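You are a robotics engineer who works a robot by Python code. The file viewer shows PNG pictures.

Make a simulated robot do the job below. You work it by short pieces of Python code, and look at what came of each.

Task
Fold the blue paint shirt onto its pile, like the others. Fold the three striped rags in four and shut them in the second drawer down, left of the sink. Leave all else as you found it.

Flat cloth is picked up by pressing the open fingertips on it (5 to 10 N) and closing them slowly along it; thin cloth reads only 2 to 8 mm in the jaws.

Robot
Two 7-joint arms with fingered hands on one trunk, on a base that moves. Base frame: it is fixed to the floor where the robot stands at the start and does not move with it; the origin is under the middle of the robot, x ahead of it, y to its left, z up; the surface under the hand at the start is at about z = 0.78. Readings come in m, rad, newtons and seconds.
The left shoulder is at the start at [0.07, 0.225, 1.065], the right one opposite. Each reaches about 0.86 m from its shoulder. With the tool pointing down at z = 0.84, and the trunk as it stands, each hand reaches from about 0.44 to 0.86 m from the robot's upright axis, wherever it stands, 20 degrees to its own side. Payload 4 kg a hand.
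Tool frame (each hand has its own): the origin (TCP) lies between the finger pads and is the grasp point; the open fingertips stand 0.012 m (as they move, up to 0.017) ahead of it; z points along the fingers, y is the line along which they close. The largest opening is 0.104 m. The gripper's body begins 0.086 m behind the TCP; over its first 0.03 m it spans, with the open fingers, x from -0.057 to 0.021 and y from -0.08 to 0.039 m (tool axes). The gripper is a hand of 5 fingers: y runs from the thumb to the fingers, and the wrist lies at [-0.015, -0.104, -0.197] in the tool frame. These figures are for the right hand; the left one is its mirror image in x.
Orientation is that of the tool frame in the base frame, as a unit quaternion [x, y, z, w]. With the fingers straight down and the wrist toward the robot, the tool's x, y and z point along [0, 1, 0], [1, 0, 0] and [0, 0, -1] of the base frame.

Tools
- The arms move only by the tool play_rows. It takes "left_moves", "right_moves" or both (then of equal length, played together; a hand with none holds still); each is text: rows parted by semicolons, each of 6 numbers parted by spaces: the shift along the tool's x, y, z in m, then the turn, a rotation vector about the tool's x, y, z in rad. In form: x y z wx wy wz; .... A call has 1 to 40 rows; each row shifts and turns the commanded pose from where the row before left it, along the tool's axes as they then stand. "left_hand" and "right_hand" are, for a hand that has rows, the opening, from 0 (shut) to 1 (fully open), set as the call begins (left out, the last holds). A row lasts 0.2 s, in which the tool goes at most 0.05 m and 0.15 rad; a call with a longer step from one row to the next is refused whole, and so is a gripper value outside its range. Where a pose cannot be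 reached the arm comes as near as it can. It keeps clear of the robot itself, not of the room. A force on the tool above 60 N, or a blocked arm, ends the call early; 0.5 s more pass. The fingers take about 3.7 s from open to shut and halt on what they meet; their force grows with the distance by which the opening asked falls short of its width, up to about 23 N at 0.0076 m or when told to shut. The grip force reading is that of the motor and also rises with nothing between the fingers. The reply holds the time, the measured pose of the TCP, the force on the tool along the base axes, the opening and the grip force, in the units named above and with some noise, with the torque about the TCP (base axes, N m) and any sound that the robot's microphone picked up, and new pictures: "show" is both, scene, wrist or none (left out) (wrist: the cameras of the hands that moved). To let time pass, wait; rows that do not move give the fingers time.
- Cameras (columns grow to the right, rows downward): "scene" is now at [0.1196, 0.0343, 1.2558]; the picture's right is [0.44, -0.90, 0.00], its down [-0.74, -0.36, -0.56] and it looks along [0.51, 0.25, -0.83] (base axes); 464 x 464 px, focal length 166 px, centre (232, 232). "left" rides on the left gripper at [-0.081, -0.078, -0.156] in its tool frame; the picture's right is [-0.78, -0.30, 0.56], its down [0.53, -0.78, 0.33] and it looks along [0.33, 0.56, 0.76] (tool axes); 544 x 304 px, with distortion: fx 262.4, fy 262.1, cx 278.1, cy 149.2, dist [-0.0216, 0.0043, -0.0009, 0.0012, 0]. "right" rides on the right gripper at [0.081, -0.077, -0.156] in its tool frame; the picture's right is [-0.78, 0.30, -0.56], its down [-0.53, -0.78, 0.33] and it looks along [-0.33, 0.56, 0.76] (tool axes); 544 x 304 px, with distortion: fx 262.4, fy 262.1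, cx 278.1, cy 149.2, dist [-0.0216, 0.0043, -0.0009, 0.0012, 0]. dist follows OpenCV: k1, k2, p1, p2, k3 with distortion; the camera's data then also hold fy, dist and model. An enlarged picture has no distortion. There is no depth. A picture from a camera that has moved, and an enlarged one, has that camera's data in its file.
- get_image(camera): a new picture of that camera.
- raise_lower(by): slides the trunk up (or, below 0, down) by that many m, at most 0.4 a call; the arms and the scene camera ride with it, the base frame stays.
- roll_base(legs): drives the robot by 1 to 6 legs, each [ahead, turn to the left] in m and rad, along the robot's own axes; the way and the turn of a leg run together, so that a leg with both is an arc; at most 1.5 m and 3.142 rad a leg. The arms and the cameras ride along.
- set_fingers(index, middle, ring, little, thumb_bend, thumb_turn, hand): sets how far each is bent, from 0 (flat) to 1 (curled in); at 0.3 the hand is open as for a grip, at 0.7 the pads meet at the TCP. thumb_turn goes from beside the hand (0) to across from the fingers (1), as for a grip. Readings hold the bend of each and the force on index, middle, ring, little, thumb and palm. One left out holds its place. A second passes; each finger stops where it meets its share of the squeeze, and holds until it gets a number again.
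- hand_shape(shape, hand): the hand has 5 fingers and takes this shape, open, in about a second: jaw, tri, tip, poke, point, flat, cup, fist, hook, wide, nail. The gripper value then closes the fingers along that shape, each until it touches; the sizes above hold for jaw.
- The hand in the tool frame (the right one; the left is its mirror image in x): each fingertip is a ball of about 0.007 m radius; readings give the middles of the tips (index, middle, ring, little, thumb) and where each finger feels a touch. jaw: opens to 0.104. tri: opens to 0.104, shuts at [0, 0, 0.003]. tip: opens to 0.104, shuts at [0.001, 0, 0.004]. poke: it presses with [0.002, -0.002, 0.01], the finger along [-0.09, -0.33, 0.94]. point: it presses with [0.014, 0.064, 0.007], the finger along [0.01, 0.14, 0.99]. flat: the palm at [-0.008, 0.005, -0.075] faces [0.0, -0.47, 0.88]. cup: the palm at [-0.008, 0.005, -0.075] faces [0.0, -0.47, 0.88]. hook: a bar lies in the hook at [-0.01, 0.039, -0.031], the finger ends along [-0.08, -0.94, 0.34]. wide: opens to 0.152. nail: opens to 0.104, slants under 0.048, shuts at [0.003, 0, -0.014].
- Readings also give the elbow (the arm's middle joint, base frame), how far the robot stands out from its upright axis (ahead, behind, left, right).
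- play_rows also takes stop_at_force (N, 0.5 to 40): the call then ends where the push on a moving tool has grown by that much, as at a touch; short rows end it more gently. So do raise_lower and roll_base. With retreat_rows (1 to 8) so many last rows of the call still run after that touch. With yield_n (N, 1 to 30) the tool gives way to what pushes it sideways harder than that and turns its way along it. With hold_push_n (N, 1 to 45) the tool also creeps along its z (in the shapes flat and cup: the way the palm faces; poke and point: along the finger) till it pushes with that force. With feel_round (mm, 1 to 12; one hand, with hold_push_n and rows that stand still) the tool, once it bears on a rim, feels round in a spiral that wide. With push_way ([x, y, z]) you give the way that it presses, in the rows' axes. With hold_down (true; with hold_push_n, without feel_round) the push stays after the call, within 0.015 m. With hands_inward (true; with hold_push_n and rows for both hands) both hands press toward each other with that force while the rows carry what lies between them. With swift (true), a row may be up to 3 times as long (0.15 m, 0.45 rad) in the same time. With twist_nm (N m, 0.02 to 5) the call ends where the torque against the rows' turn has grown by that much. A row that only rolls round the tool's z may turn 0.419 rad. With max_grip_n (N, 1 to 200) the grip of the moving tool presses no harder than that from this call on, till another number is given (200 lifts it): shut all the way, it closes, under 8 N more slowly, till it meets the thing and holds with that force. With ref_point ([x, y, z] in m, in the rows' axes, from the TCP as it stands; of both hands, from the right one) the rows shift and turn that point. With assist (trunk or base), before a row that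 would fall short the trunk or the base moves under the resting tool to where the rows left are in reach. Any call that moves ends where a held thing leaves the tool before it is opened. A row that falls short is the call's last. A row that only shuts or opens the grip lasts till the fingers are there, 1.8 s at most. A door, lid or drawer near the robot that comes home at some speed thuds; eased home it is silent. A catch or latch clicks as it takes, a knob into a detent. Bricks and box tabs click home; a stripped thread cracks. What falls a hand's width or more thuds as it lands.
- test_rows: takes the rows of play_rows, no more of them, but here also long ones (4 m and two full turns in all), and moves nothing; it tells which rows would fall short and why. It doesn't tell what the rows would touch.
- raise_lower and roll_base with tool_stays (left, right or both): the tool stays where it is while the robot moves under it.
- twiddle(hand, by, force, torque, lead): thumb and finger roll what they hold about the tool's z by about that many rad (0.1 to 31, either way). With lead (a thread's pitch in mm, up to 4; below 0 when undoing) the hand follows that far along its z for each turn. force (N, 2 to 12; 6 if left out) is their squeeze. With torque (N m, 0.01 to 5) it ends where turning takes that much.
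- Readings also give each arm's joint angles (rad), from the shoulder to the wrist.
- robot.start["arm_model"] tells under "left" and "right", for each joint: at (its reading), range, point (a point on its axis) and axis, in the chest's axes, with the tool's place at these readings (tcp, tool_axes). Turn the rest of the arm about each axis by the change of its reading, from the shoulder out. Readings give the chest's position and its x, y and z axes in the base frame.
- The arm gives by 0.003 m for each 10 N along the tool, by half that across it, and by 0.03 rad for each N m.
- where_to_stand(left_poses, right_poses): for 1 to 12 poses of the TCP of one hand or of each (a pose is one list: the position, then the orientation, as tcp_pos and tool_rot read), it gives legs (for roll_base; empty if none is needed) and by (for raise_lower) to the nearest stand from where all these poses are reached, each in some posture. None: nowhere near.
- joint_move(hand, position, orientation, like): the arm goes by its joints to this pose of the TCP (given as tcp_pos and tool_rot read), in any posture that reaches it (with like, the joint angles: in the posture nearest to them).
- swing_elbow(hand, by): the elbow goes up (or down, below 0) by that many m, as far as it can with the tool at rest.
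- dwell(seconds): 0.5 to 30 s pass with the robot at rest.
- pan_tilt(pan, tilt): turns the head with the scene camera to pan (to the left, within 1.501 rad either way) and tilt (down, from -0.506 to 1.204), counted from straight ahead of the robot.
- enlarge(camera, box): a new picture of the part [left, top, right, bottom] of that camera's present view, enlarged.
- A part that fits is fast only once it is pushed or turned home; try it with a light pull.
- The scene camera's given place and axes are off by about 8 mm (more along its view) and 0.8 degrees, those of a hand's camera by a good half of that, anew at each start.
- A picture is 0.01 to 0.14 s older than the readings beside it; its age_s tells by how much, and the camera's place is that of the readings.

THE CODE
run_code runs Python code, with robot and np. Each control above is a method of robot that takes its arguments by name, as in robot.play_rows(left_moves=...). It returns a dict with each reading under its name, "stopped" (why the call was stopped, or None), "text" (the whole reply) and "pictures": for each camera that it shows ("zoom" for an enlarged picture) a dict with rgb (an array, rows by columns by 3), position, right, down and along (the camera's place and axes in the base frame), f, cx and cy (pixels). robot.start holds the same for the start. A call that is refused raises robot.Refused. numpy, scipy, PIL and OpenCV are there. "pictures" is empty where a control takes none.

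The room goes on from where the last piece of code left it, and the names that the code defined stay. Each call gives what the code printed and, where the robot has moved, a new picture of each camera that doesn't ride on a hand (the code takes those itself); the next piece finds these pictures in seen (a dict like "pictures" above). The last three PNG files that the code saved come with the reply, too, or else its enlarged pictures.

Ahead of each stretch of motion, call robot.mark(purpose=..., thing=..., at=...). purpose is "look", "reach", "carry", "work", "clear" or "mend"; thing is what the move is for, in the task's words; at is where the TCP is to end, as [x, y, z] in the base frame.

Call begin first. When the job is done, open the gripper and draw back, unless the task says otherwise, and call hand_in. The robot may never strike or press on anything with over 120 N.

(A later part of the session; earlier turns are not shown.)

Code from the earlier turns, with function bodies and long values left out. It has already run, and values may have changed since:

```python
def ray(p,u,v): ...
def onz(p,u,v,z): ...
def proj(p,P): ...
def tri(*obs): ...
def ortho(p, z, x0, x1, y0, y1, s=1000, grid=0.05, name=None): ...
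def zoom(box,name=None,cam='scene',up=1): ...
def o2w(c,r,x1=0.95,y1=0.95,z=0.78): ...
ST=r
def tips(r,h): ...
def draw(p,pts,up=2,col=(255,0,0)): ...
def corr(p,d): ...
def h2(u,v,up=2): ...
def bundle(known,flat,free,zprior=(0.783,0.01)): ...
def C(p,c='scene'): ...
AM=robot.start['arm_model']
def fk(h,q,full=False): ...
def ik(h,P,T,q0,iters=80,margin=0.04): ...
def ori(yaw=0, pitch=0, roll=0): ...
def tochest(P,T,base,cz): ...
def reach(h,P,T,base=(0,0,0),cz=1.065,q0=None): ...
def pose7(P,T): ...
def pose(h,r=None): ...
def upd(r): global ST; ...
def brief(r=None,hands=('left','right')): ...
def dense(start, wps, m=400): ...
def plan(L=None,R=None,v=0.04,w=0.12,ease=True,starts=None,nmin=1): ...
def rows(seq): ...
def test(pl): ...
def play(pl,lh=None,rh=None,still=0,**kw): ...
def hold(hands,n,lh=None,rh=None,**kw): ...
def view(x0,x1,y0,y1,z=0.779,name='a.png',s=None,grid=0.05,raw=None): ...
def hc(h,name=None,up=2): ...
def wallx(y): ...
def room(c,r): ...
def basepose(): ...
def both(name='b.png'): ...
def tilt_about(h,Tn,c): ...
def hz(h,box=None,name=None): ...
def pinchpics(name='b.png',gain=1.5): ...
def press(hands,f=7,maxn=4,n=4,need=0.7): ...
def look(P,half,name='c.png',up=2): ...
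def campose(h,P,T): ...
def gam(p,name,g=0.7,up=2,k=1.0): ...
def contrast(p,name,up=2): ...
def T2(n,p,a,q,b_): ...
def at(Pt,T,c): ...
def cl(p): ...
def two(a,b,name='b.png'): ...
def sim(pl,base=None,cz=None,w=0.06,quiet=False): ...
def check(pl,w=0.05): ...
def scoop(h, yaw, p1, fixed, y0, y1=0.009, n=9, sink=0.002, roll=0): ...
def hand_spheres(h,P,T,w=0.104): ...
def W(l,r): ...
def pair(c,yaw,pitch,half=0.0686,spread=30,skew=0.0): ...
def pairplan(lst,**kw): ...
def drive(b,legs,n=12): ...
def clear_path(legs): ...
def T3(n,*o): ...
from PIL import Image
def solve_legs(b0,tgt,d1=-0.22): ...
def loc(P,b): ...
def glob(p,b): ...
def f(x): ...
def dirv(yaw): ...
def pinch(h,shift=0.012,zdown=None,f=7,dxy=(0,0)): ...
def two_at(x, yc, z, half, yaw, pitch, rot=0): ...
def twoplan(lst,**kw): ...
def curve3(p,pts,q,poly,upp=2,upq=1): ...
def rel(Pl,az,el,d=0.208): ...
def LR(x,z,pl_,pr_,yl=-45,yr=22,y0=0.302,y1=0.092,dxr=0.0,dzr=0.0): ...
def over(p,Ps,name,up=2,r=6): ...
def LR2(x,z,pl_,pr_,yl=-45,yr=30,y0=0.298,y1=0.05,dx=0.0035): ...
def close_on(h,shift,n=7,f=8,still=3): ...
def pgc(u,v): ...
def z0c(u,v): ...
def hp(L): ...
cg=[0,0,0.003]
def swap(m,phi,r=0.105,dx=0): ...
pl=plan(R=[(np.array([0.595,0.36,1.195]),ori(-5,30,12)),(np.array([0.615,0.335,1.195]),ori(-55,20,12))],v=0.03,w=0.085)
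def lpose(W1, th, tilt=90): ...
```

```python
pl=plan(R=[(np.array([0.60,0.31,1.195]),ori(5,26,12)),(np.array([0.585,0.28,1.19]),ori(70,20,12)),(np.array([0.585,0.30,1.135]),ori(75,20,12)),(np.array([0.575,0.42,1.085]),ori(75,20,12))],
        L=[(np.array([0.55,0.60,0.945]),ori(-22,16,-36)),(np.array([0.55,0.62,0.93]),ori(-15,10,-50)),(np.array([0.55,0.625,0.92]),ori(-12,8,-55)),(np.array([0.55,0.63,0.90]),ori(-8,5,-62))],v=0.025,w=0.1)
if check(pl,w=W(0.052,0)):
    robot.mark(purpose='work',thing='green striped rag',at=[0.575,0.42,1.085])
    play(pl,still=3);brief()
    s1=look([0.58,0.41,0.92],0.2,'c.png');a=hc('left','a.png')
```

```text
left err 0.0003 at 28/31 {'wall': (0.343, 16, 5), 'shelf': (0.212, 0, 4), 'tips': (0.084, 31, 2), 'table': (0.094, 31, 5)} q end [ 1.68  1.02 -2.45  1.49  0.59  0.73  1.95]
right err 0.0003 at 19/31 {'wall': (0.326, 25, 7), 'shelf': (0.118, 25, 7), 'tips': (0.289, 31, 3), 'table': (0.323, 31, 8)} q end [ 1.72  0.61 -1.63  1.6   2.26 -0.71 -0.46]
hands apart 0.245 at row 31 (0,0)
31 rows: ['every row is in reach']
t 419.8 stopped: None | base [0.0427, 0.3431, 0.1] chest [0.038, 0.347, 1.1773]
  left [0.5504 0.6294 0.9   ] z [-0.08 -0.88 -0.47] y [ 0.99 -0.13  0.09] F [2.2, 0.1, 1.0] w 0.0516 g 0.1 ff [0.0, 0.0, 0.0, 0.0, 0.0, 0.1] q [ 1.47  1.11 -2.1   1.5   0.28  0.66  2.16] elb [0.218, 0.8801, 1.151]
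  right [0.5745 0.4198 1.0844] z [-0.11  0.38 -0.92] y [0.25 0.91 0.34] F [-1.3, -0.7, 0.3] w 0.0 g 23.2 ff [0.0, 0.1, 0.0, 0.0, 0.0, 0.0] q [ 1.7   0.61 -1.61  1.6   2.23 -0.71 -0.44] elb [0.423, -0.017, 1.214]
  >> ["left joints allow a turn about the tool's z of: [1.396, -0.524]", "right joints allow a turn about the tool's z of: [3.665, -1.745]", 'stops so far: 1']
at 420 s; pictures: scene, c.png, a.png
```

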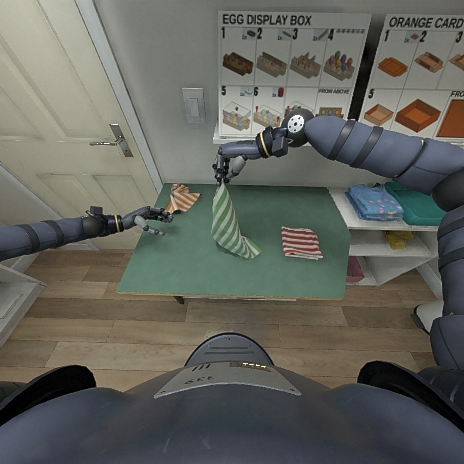

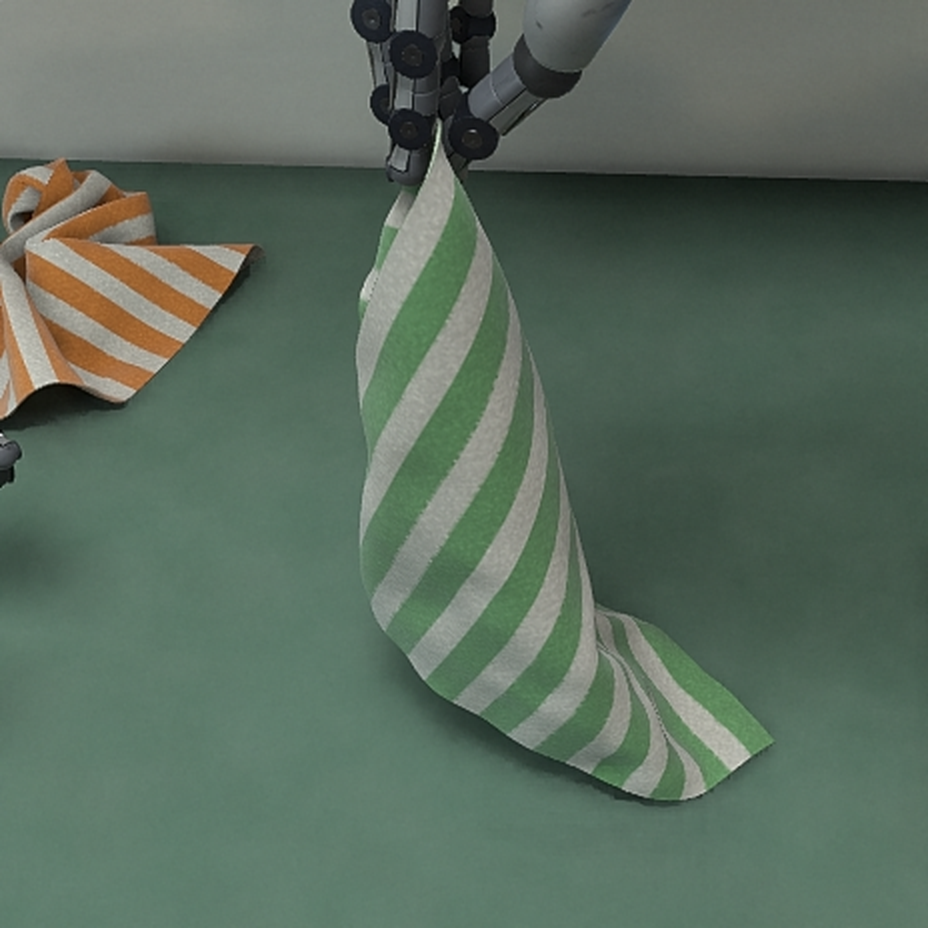

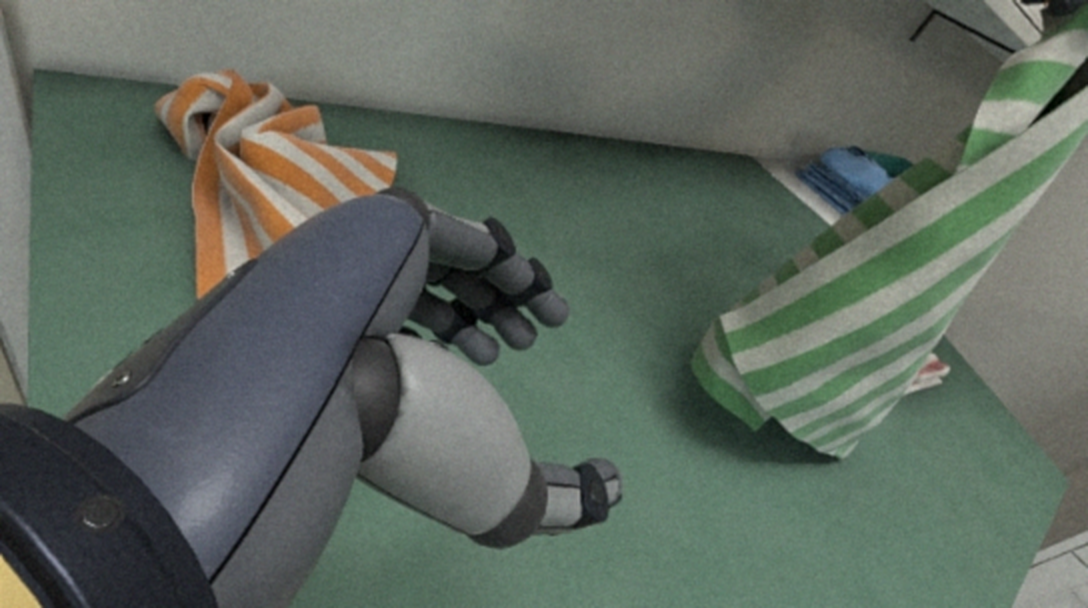

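```python
pl=plan(R=[(np.array([0.54,0.445,1.095]),ori(98,16,10)),(np.array([0.49,0.44,1.10]),ori(122,12,8))],
        L=[(np.array([0.54,0.635,0.895]),ori(-14,5,-64)),(np.array([0.53,0.635,0.885]),ori(-22,4,-68))],v=0.022,w=0.09)
if check(pl,w=W(0.052,0)):
    play(pl,still=3);brief()
    s1=look([0.50,0.45,0.90],0.16,'c.png');a=hc('left','a.png')
```

```text
left err 0.0002 at 11/11 {'wall': (0.347, 0, 5), 'shelf': (0.272, 0, 4), 'tips': (0.065, 11, 2), 'table': (0.072, 11, 5)} q end [ 1.39  0.97 -2.12  1.2   0.24  1.08  2.2 ]
right err 0.0001 at 11/11 {'wall': (0.33, 0, 7), 'shelf': (0.122, 0, 7), 'tips': (0.288, 0, 3), 'table': (0.323, 0, 8)} q end [ 1.68  0.32 -1.46  1.34  2.42 -1.37 -0.98]
hands apart 0.235 at row 5 (0,1)
11 rows: ['every row is in reach']
t 425.9 stopped: None | base [0.0427, 0.3431, 0.1] chest [0.038, 0.3472, 1.1789]
  left [0.5297 0.6356 0.8851] z [-0.33 -0.87 -0.37] y [ 0.92 -0.38  0.07] F [1.3, 1.4, 0.4] w 0.0516 g 0.0 ff [0.0, 0.0, 0.0, 0.0, 0.0, 0.0] q [ 1.39  0.96 -2.12  1.2   0.23  1.09  2.2 ] elb [0.258, 0.856, 1.132]
  right [0.4902 0.4399 1.1   ] z [-0.23  0.1  -0.97] y [-0.52  0.83  0.21] F [-0.8, -0.3, 1.1] w 0.0 g 22.9 ff [0.0, 0.0, 0.1, 0.0, 0.1, 0.0] q [ 1.67  0.32 -1.45  1.34  2.42 -1.38 -0.98] elb [0.4529, 0.075, 1.213]
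  >> ["left joints allow a turn about the tool's z of: [0.873, -0.698]", "right joints allow a turn about the tool's z of: [2.967, -1.047]", 'stops so far: 1']
at 426 s; pictures: scene, c.png, a.png
```

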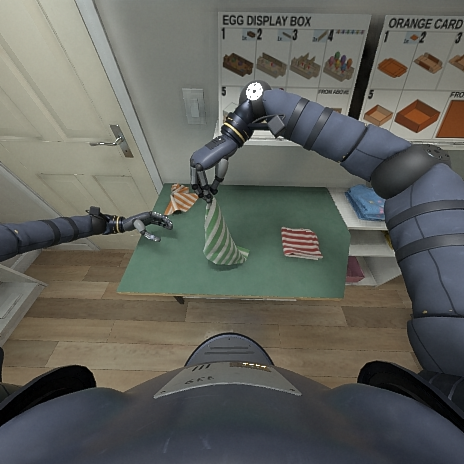

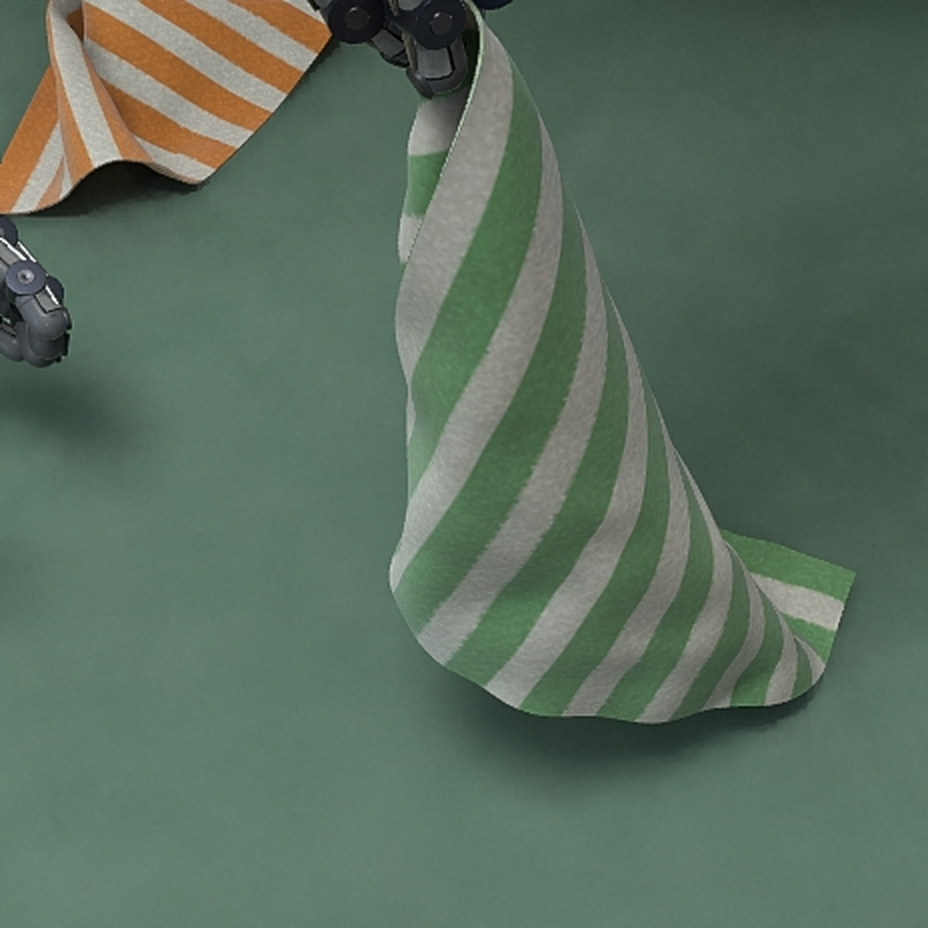

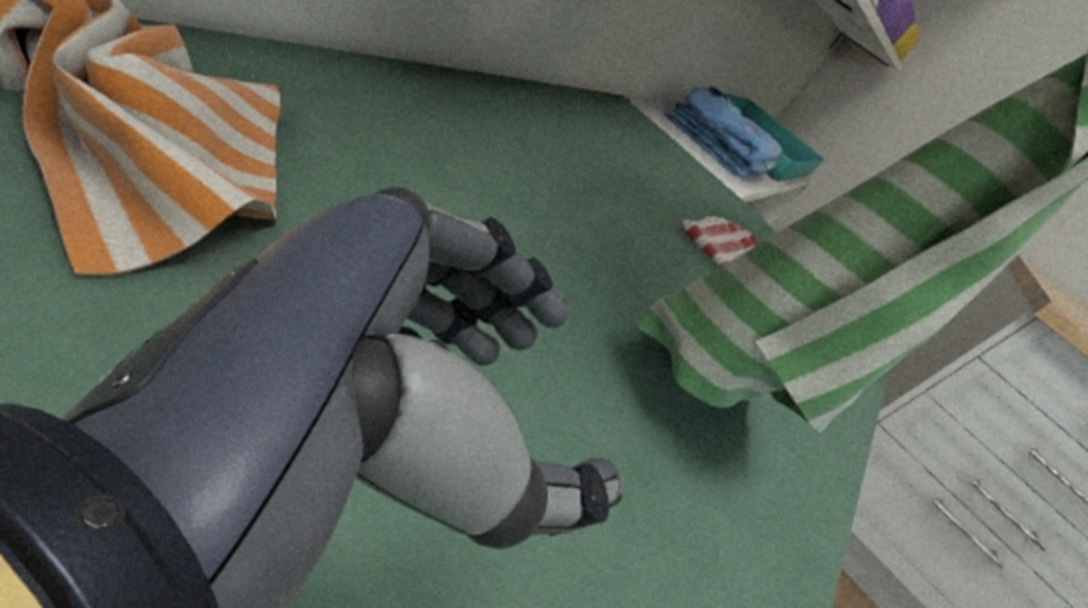

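```python
a1=hz('left',[340,100,480,240]);Image.fromarray(a1['rgb']).resize((1088,608),Image.LANCZOS).save('a.png')
b=hc('right','b.png')
Pr=pose('right')[0]
X0=onz(a,*h2(756,342),0.85);d=X0-a['position'];d/=np.linalg.norm(d)
for t in np.arange(0.22,0.40,0.02):
    X=a['position']+d*t;print(round(t,2),np.round(X,3),round(np.linalg.norm(X-Pr),3),np.round(proj(s1,X)[0]*2))
```

```text
0.22 [0.501 0.567 0.92 ] 0.221 [121. 406.]
0.24 [0.502 0.549 0.912] 0.218 [180. 423.]
0.26 [0.502 0.53  0.904] 0.216 [239. 439.]
0.28 [0.503 0.512 0.896] 0.217 [295. 455.]
0.3 [0.504 0.494 0.888] 0.219 [351. 470.]
0.32 [0.504 0.475 0.88 ] 0.223 [406. 485.]
0.34 [0.505 0.457 0.872] 0.229 [460. 500.]
0.36 [0.506 0.439 0.864] 0.237 [512. 514.]
0.38 [0.506 0.42  0.856] 0.245 [564. 529.]
at 428 s; pictures: a.png, b.png
```

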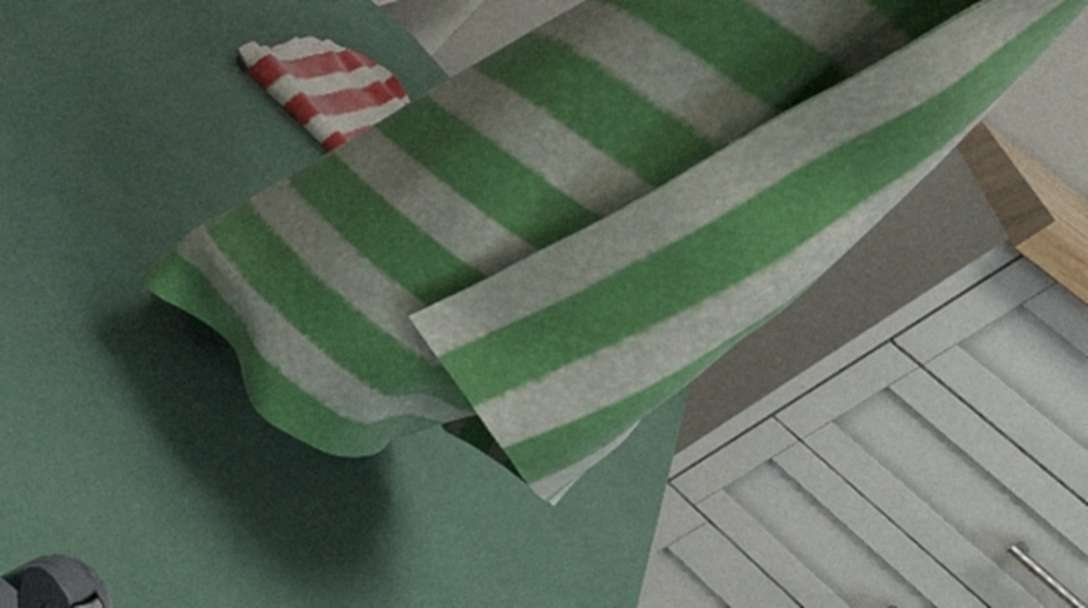

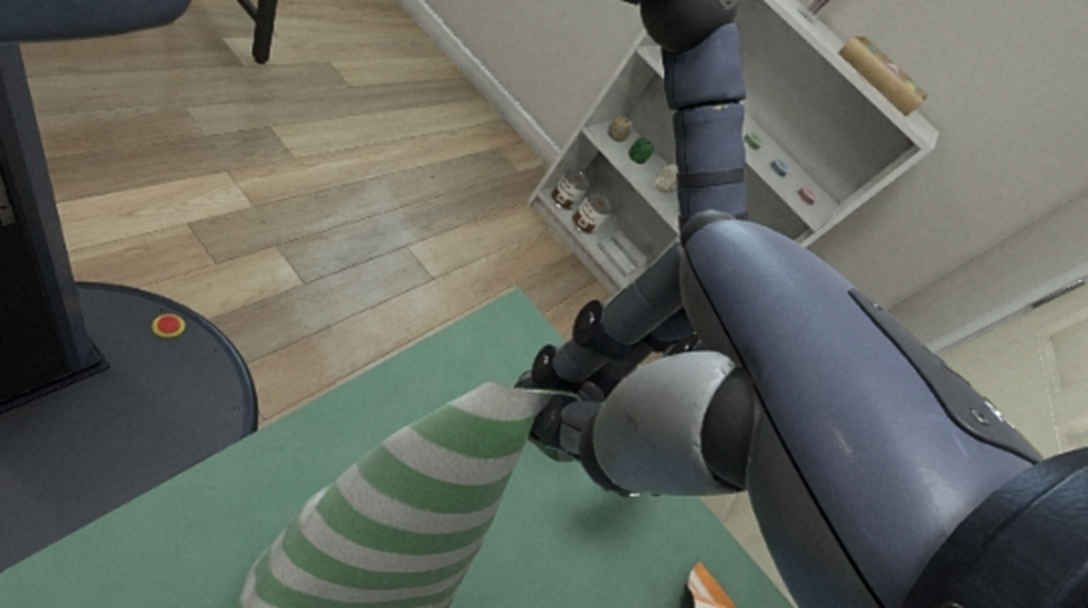

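```python
pl=plan(L=[(np.array([0.545,0.54,0.905]),ori(-42,0,-80))],v=0.03,w=0.1)
if check(pl,w=W(0.042,0)):
    robot.mark(purpose='reach',thing='green striped rag',at=[0.49,0.475,0.90])
    play(pl,lh=0.4);brief(hands=('left',))
    a2=hz('left',[290,120,470,300]);Image.fromarray(a2['rgb']).resize((1088,608),Image.LANCZOS).save('a.png')
    s1=look([0.51,0.48,0.90],0.10,'c.png')
```

```text
left err 0.0003 at 5/6 {'wall': (0.318, 6, 11), 'shelf': (0.224, 6, 6), 'tips': (0.065, 0, 2), 'table': (0.072, 0, 5)} q end [ 1.33  0.58 -2.11  0.85  0.24  1.45  2.41]
hands apart 0.186 at row 6 (0,1)
6 rows: ['every row is in reach']
t 429.6 stopped: None | base [0.0427, 0.3431, 0.1] chest [0.0381, 0.3469, 1.1779]
  left [0.5452 0.5392 0.9049] z [-0.66 -0.73 -0.17] y [ 0.75 -0.67  0.  ] F [2.1, 1.1, 1.7] w 0.042 g 0.0 ff [0.0, 0.0, 0.0, 0.0, 0.0, 0.0] q [ 1.35  0.58 -2.14  0.86  0.26  1.44  2.4 ] elb [0.345, 0.77, 1.104]
  >> ["left joints allow a turn about the tool's z of: [0.524, -0.698]", 'stops so far: 1']
at 430 s; pictures: scene, a.png, c.png
```

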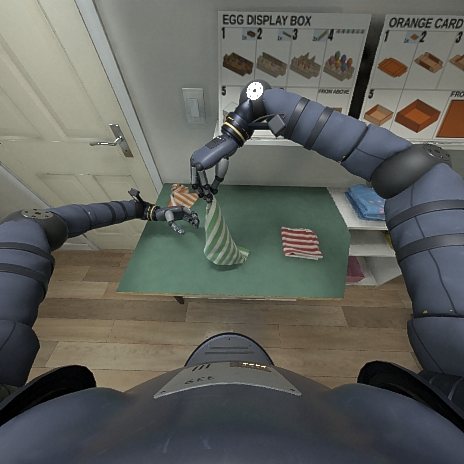

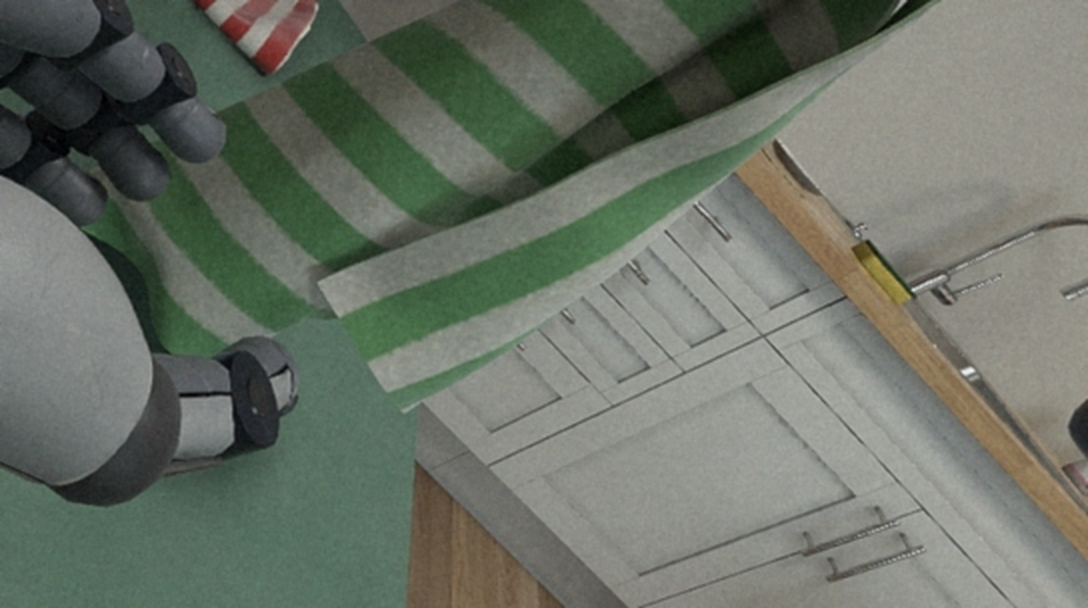

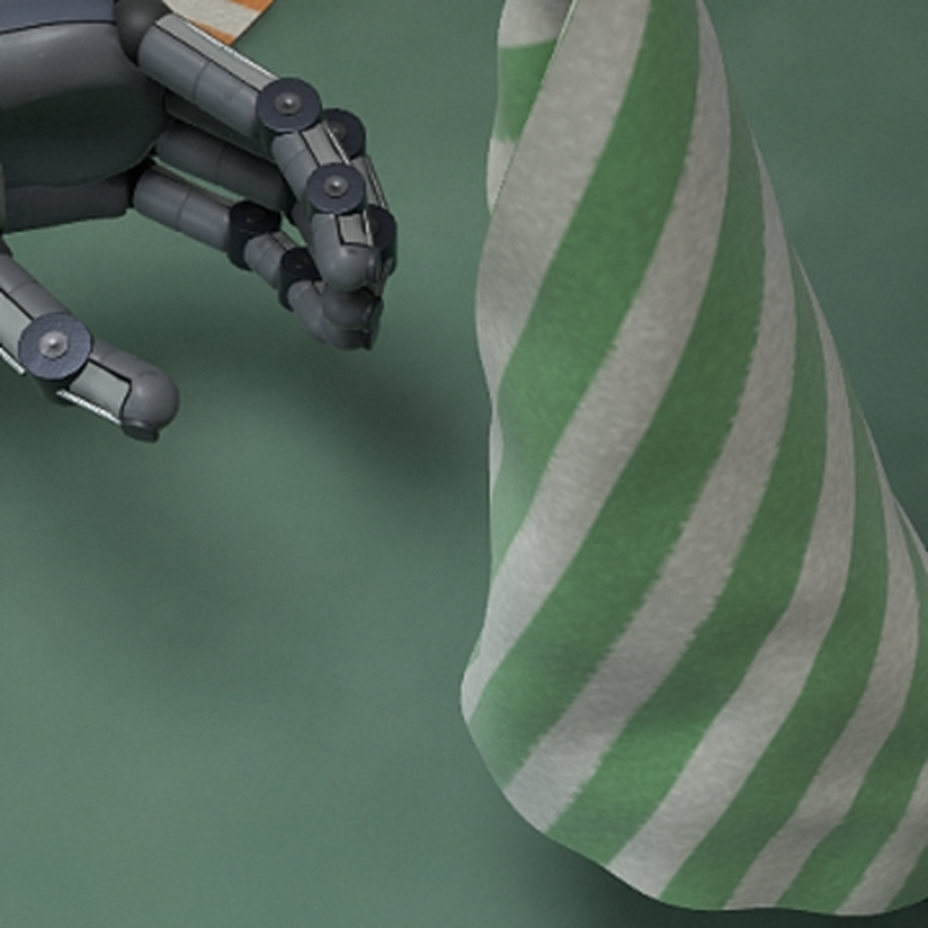

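```python
W1=T3('W1',(a1,(410,316)),(a2,(318,283)))
T3('w/g',(a1,(440,358)),(a2,(339,317)))
T3('g/w',(a1,(473,407)),(a2,(367,361)))
T3('w/g2',(a1,(503,447)),(a2,(387,392)))
E=curve3(a2,[(385,252),(450,228),(520,200)],a1,hp([(410,316),(490,277),(600,220),(720,150),(840,80)]))
E=curve3(a2,[(400,290),(460,268),(540,238)],a1,hp([(440,358),(520,320),(620,272),(740,210),(860,135)]))
T3('G3 side',(a1,(290,180)),(a2,(172,165)))
T3('G3 side2',(a1,(380,127)),(a2,(283,85)))
```

```text
W1 [0.5015 0.466  0.8772] [0.0009, 0.0009]
w/g [0.4885 0.4643 0.8738] [0.0006, 0.0006]
g/w [0.474  0.4681 0.8726] [0.0008, 0.0008]
w/g2 [0.462  0.4671 0.87  ] [0.0005, 0.0005]
(385, 252) [0.4956 0.4596 0.898 ] 0.0001 [246. 138.]
(450, 228) [0.491  0.4599 0.9181] 0.0001 [283. 119.]
(520, 200) [0.487  0.4603 0.9385] 0.0001 [323.  97.]
(400, 290) [0.4832 0.4591 0.893 ] 0.0 [258. 161.]
(460, 268) [0.4788 0.4583 0.9116] 0.0001 [293. 144.]
(540, 238) [0.4739 0.458  0.9347] 0.0002 [339. 121.]
G3 side [0.5535 0.4664 0.8748] [0.0054, 0.0054]
G3 side2 [0.5488 0.4262 0.8956] [0.0005, 0.0005]
at 430 s; pictures: none, as the robot has not moved
```

```python
Tg=ori(-50,0,-84);G=np.array([0.476,0.461,0.898])
pl=plan(L=[at(G-0.045*Tg[:,2]+0.007*Tg[:,1],Tg,cg),at(G-0.012*Tg[:,2]+0.005*Tg[:,1],Tg,cg),at(G,Tg,cg)],v=0.02,w=0.1)
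if check(pl,w=W(0.042,0)):
    play(pl,still=1);brief(hands=('left',))
    a2=hz('left',[200,110,400,290]);Image.fromarray(a2['rgb']).resize((1088,608),Image.LANCZOS).save('a.png')
    s1=look([0.49,0.47,0.90],0.08,'c.png')
```

```text
left err 0.0001 at 1/7 {'wall': (0.317, 2, 11), 'shelf': (0.221, 2, 6), 'tips': (0.068, 7, 2), 'table': (0.066, 7, 7)} q end [ 1.35  0.57 -2.15  1.16  0.24  1.3   2.36]
hands apart 0.160 at row 7 (12,1)
7 rows: ['every row is in reach']
t 431.7 stopped: None | base [0.0427, 0.3431, 0.1] chest [0.038, 0.347, 1.1779]
  left [0.4776 0.4631 0.8981] z [-0.76 -0.64 -0.11] y [ 0.64 -0.77 -0.  ] F [4.1, -0.1, 2.8] w 0.042 g 0.1 ff [0.0, 0.1, 0.1, 0.0, 0.1, 0.0] q [ 1.34  0.58 -2.13  1.17  0.22  1.3   2.37] elb [0.345, 0.769, 1.103]
  >> ["left joints allow a turn about the tool's z of: [0.873, -0.698]", 'stops so far: 1']
at 432 s; pictures: scene, a.png, c.png
```

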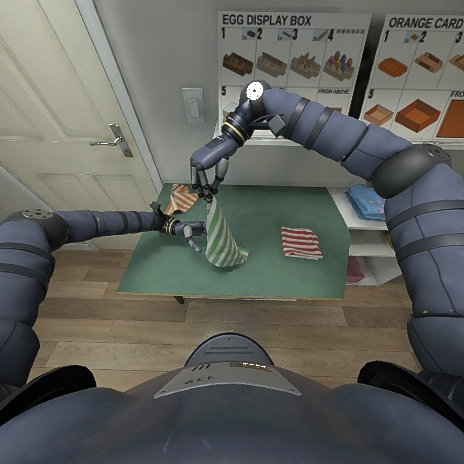

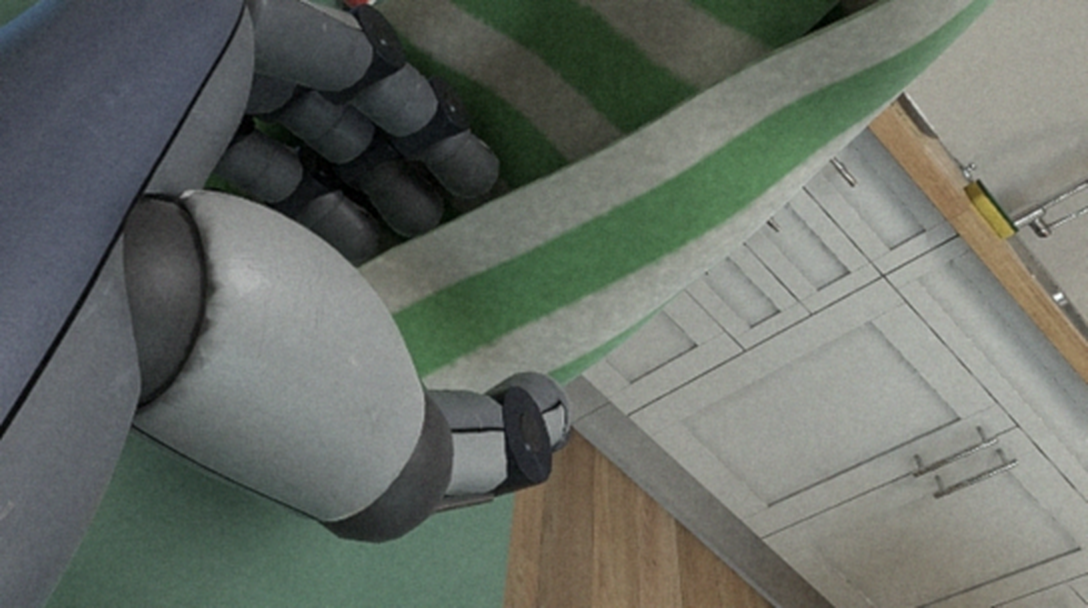

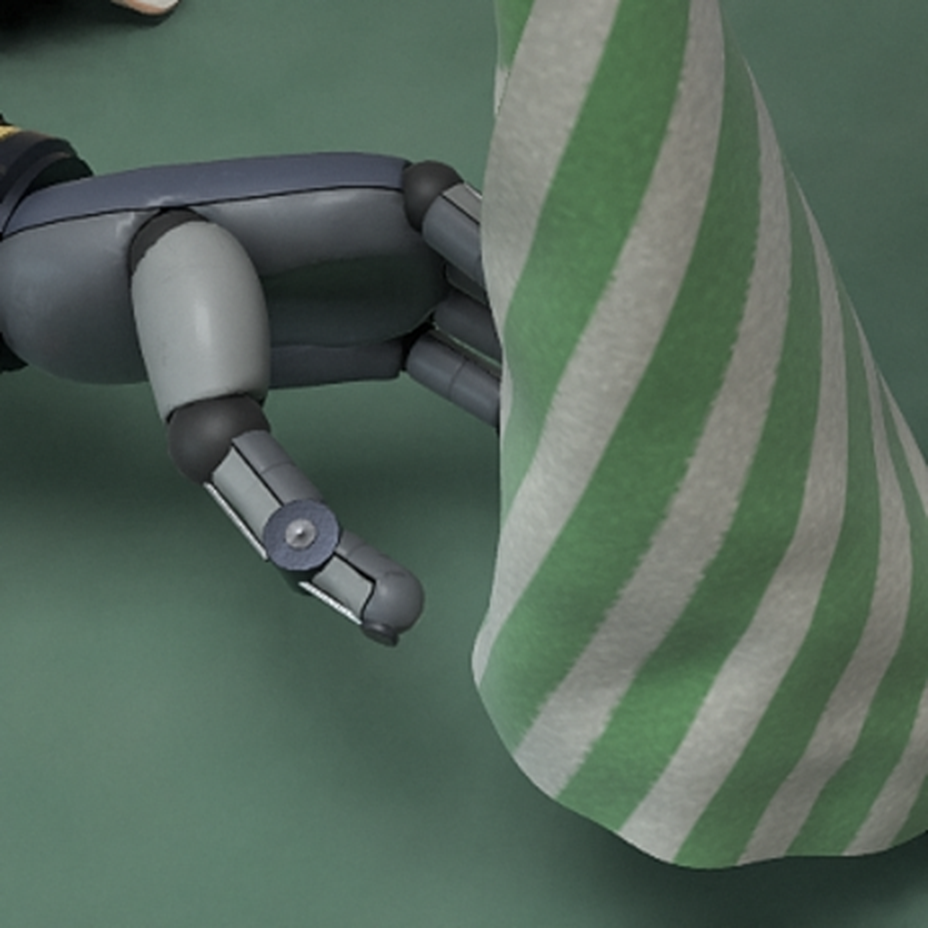

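```python
hold(['left'],8,lh=0);brief(hands=('left',));print(ST['left_fingertips'])
a2=hz('left',[200,110,400,290]);Image.fromarray(a2['rgb']).resize((1088,608),Image.LANCZOS).save('a.png')
s1=look([0.49,0.47,0.90],0.08,'c.png')
print(np.linalg.norm(pose('left')[0]-pose('right')[0]))
```

```text
t 438.0 stopped: None | base [0.0427, 0.3431, 0.1] chest [0.038, 0.3469, 1.1779]
  left [0.4779 0.4635 0.8985] z [-0.76 -0.64 -0.11] y [ 0.64 -0.77 -0.  ] F [1.9, -24.4, -25.1] w 0.0 g 22.7 ff [0.0, 0.0, 0.0, 0.1, 0.0, 0.0] q [ 1.34  0.58 -2.13  1.16  0.22  1.3   2.37] elb [0.345, 0.769, 1.104]
  >> ["left joints allow a turn about the tool's z of: [0.873, -0.698]", 'stops so far: 1']
[[-0.0068, 0.0029, 0.0039], [0.0093, 0.0027, 0.0047], [0.0284, -0.0015, 0.0012], [0.0426, 0.0024, -0.0124], [0.0013, -0.0046, 0.0036]]
0.20315218433479879
at 438 s; pictures: scene, a.png, c.png
```

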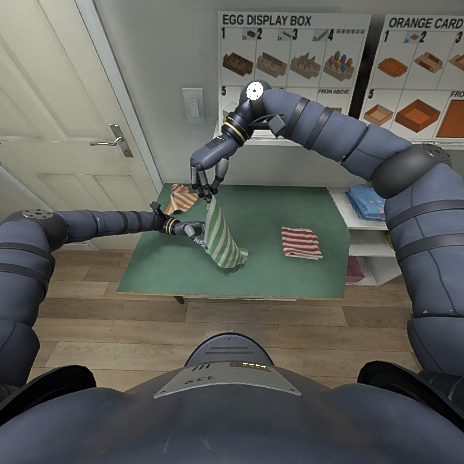

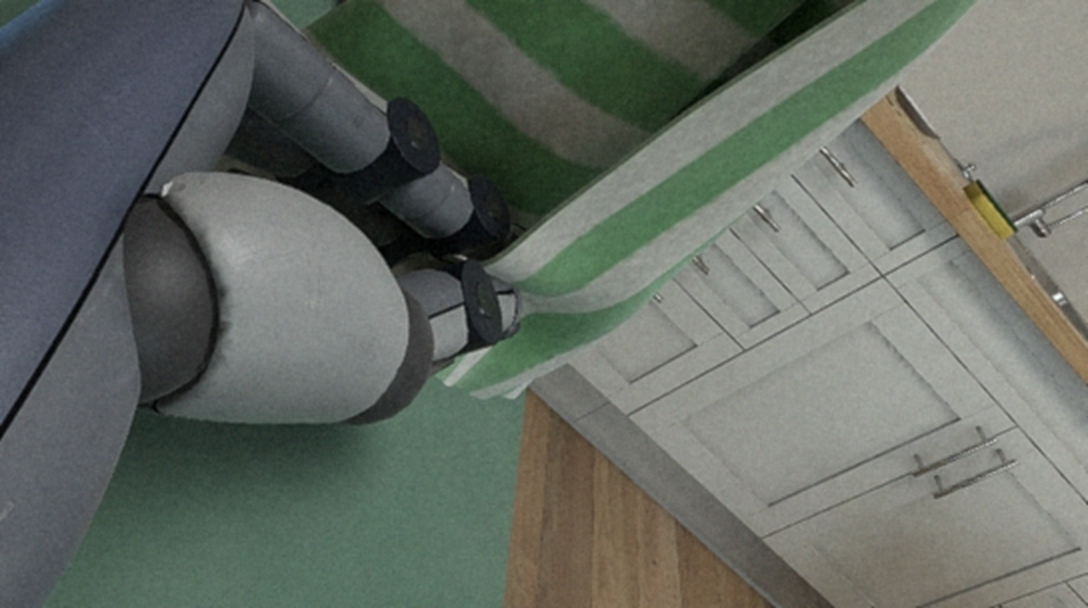

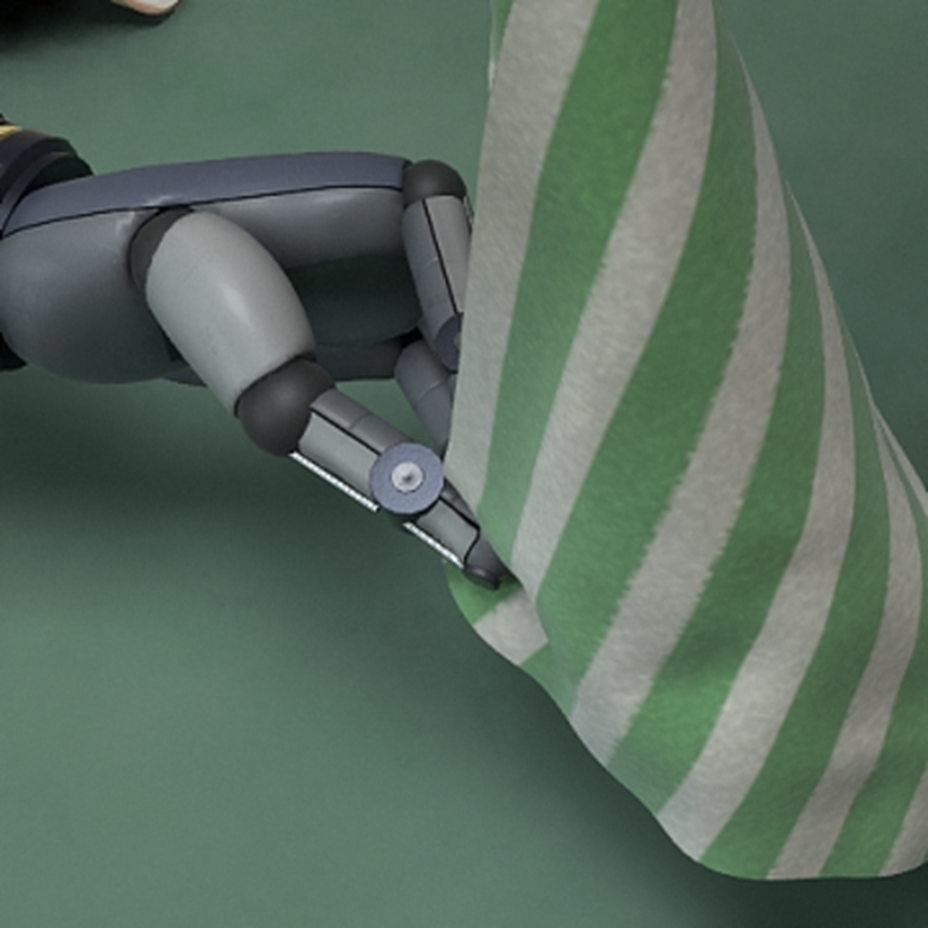

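```python
w1=swap([0.51,0.445,1.02],62,r=0.101,dx=0.03);w2=swap([0.55,0.42,1.06],30,r=0.102,dx=0.02);w3=swap([0.58,0.40,1.095],0,r=0.103)
pl=plan(L=[(w1[0],ori(-42,6,-66)),(w2[0],ori(-32,16,-38)),(w3[0],ori(-22,26,-8))],R=[(w1[1],ori(92,16,8)),(w2[1],ori(55,22,10)),(w3[1],ori(22,26,12))],v=0.03,w=0.11)
print(max(np.linalg.norm(a_[0]-b_[0]) for a_,b_ in zip(pl['left'],pl['right'])))
if check(pl,w=W(0.0,0.0)):
    robot.mark(purpose='work',thing='green striped rag',at=[float(v) for v in w3[0]])
    play(pl,still=3);brief()
    s1=look([0.58,0.40,0.96],0.2,'c.png');a,b=both('d.png')
```

```text
0.20599999999999996
left err 0.0055 at 15/18 {'wall': (0.346, 11, 7), 'shelf': (0.148, 18, 5), 'tips': (0.069, 0, 2), 'table': (0.066, 0, 7)} q end [ 2.45  0.76 -2.5   2.12  0.47 -0.32  1.84]
right err 0.0003 at 12/18 {'wall': (0.339, 0, 11), 'shelf': (0.131, 0, 11), 'tips': (0.298, 18, 3), 'table': (0.326, 18, 8)} q end [ 1.91  0.98 -1.81  2.24  0.74 -0.81  1.43]
hands apart 0.154 at row 6 (4,1)
18 rows: ['every row is in reach']
t 444.1 stopped: None | base [0.0427, 0.3431, 0.1] chest [0.0379, 0.3465, 1.1785]
  left [0.5801 0.5029 1.0946] z [ 0.35 -0.3  -0.89] y [ 0.83 -0.34  0.44] F [1.0, -0.6, 0.1] w 0.0 g 22.8 ff [0.0, 0.0, 0.1, 0.1, 0.0, 0.1] q [ 2.47  0.74 -2.54  2.12  0.38 -0.3   1.94] elb [0.236, 0.806, 1.365]
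  right [0.5801 0.297  1.0954] z [ 0.32  0.36 -0.88] y [0.83 0.34 0.44] F [0.8, -0.2, 1.2] w 0.0 g 22.9 ff [0.0, 0.1, 0.1, 0.0, 0.1, 0.0] q [ 1.89  0.99 -1.79  2.24  0.74 -0.81  1.42] elb [0.342, -0.117, 1.237]
  >> ["left joints allow a turn about the tool's z of: [6.283, -2.967]", "right joints allow a turn about the tool's z of: [1.92, -0.524]", 'stops so far: 1']
at 444 s; pictures: scene, c.png, d.png
```

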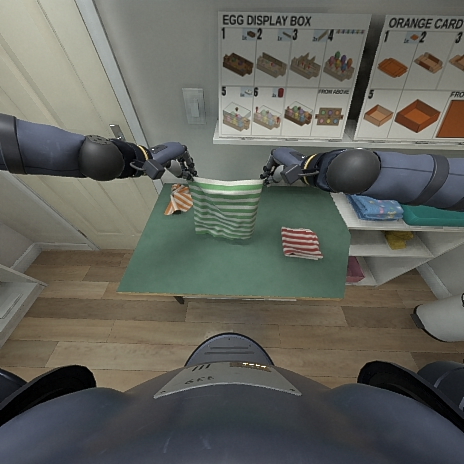

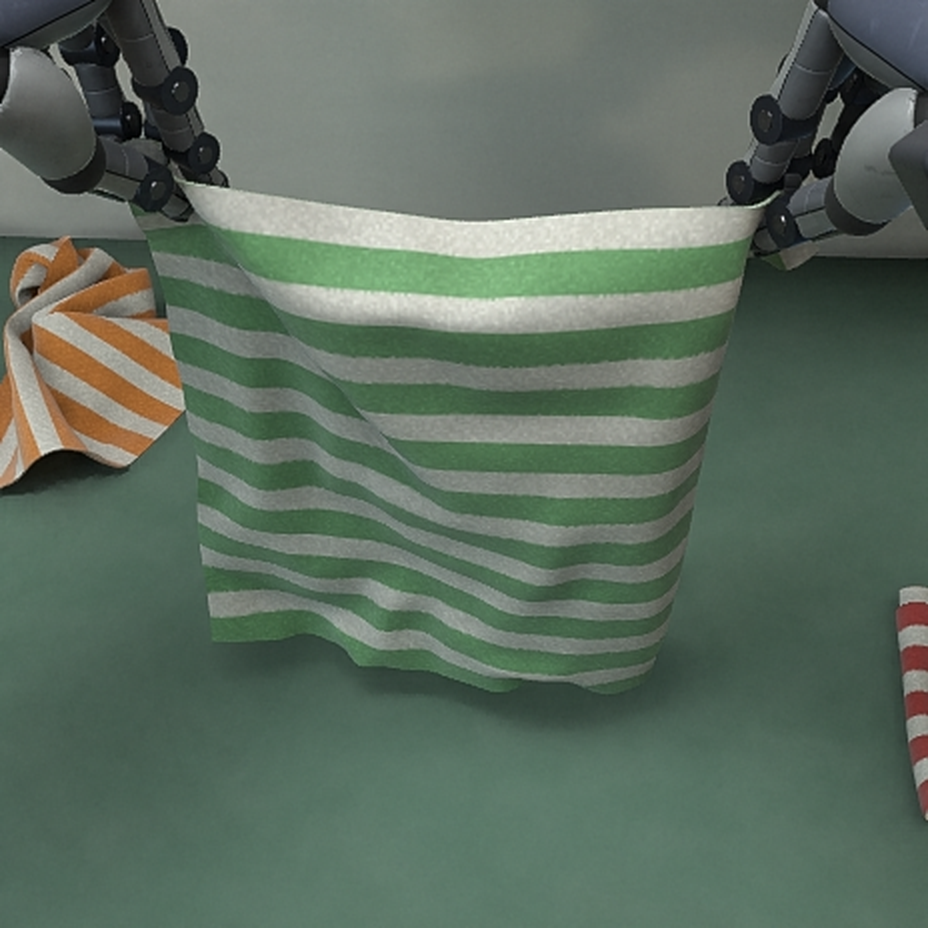

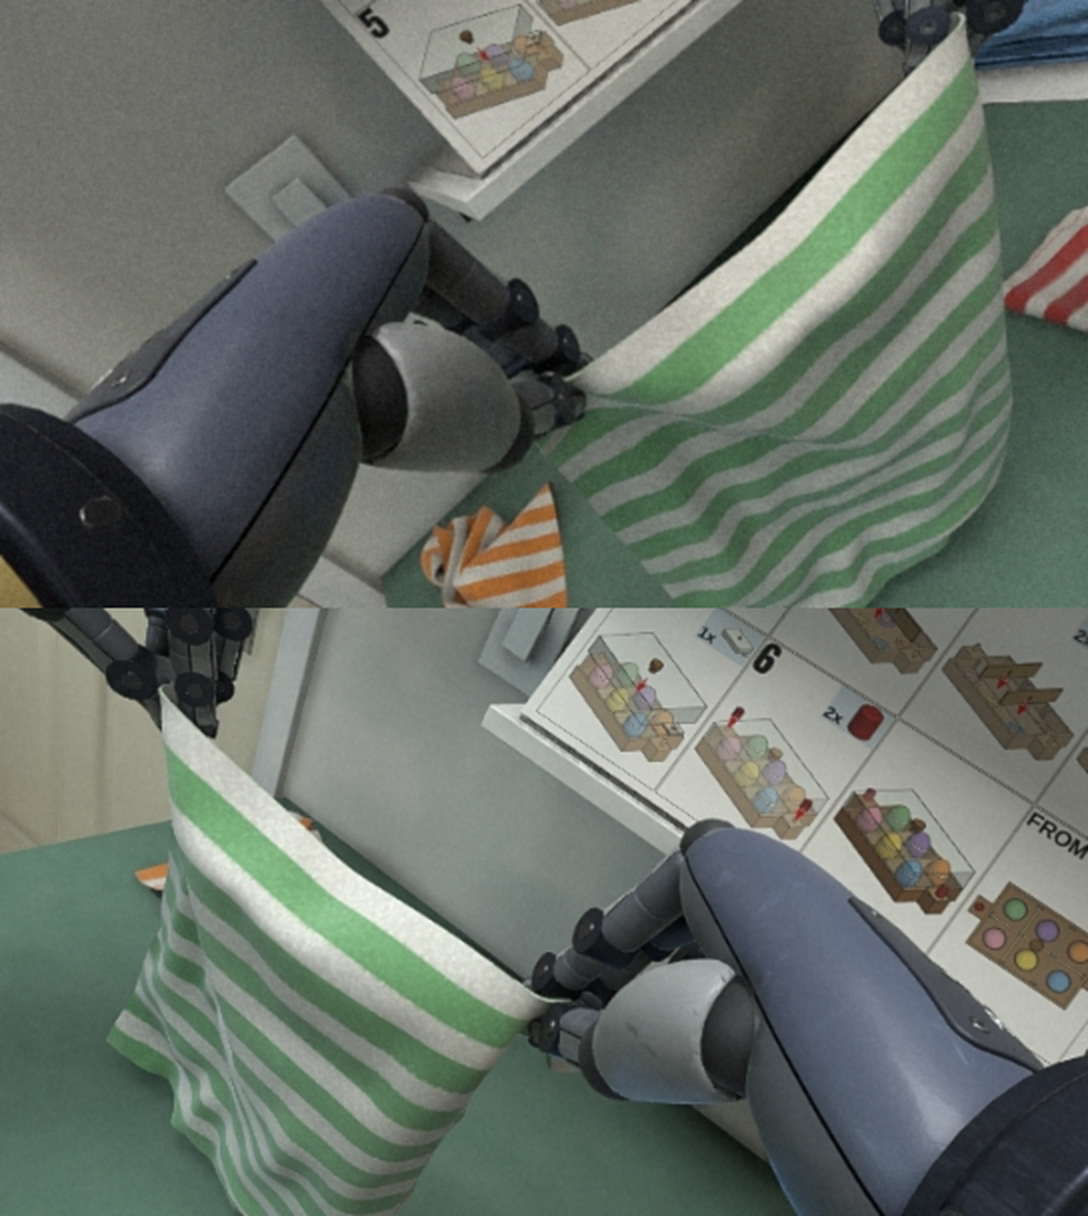

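```python
pl=plan(L=[(np.array([0.64,0.515,1.09]),ori(-28,28,-6))],R=[(np.array([0.64,0.305,1.09]),ori(46,28,-16))],v=0.02,w=0.08)
if check(pl,w=W(0.0,0.0)):
    play(pl,still=4);brief()
    s1=look([0.64,0.41,0.95],0.19,'c.png');a,b=both('d.png')
```

```text
left err 0.0002 at 0/8 {'wall': (0.287, 8, 5), 'shelf': (0.096, 8, 5), 'tips': (0.293, 7, 3), 'table': (0.319, 8, 8)} q end [ 2.31  0.72 -2.46  1.87  0.32 -0.11  1.86]
right err 0.0002 at 1/8 {'wall': (0.31, 8, 5), 'shelf': (0.102, 8, 5), 'tips': (0.293, 8, 3), 'table': (0.318, 8, 8)} q end [ 1.94  0.85 -1.9   2.06  0.64 -0.71  1.05]
hands apart 0.155 at row 8 (4,4)
8 rows: ['every row is in reach']
t 447.8 stopped: None | base [0.0427, 0.3431, 0.1] chest [0.0381, 0.3467, 1.1778]
  left [0.6406 0.5153 1.0897] z [ 0.36 -0.31 -0.88] y [ 0.78 -0.41  0.47] F [-2.1, -1.0, -0.4] w 0.0 g 22.5 ff [0.0, 0.0, 0.0, 0.0, 0.1, 0.0] q [ 2.3   0.72 -2.46  1.87  0.38 -0.12  1.8 ] elb [0.267, 0.803, 1.339]
  right [0.6398 0.3056 1.0891] z [ 0.51  0.14 -0.85] y [0.61 0.63 0.47] F [1.5, -0.2, 0.5] w 0.0 g 23.2 ff [0.1, 0.1, 0.0, 0.0, 0.0, 0.1] q [ 1.94  0.85 -1.91  2.06  0.64 -0.7   1.06] elb [0.369, -0.084, 1.256]
  >> ["left joints allow a turn about the tool's z of: [6.283, -3.142]", "right joints allow a turn about the tool's z of: [2.269, -0.349]", 'stops so far: 1']
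at 448 s; pictures: scene, c.png, d.png
```

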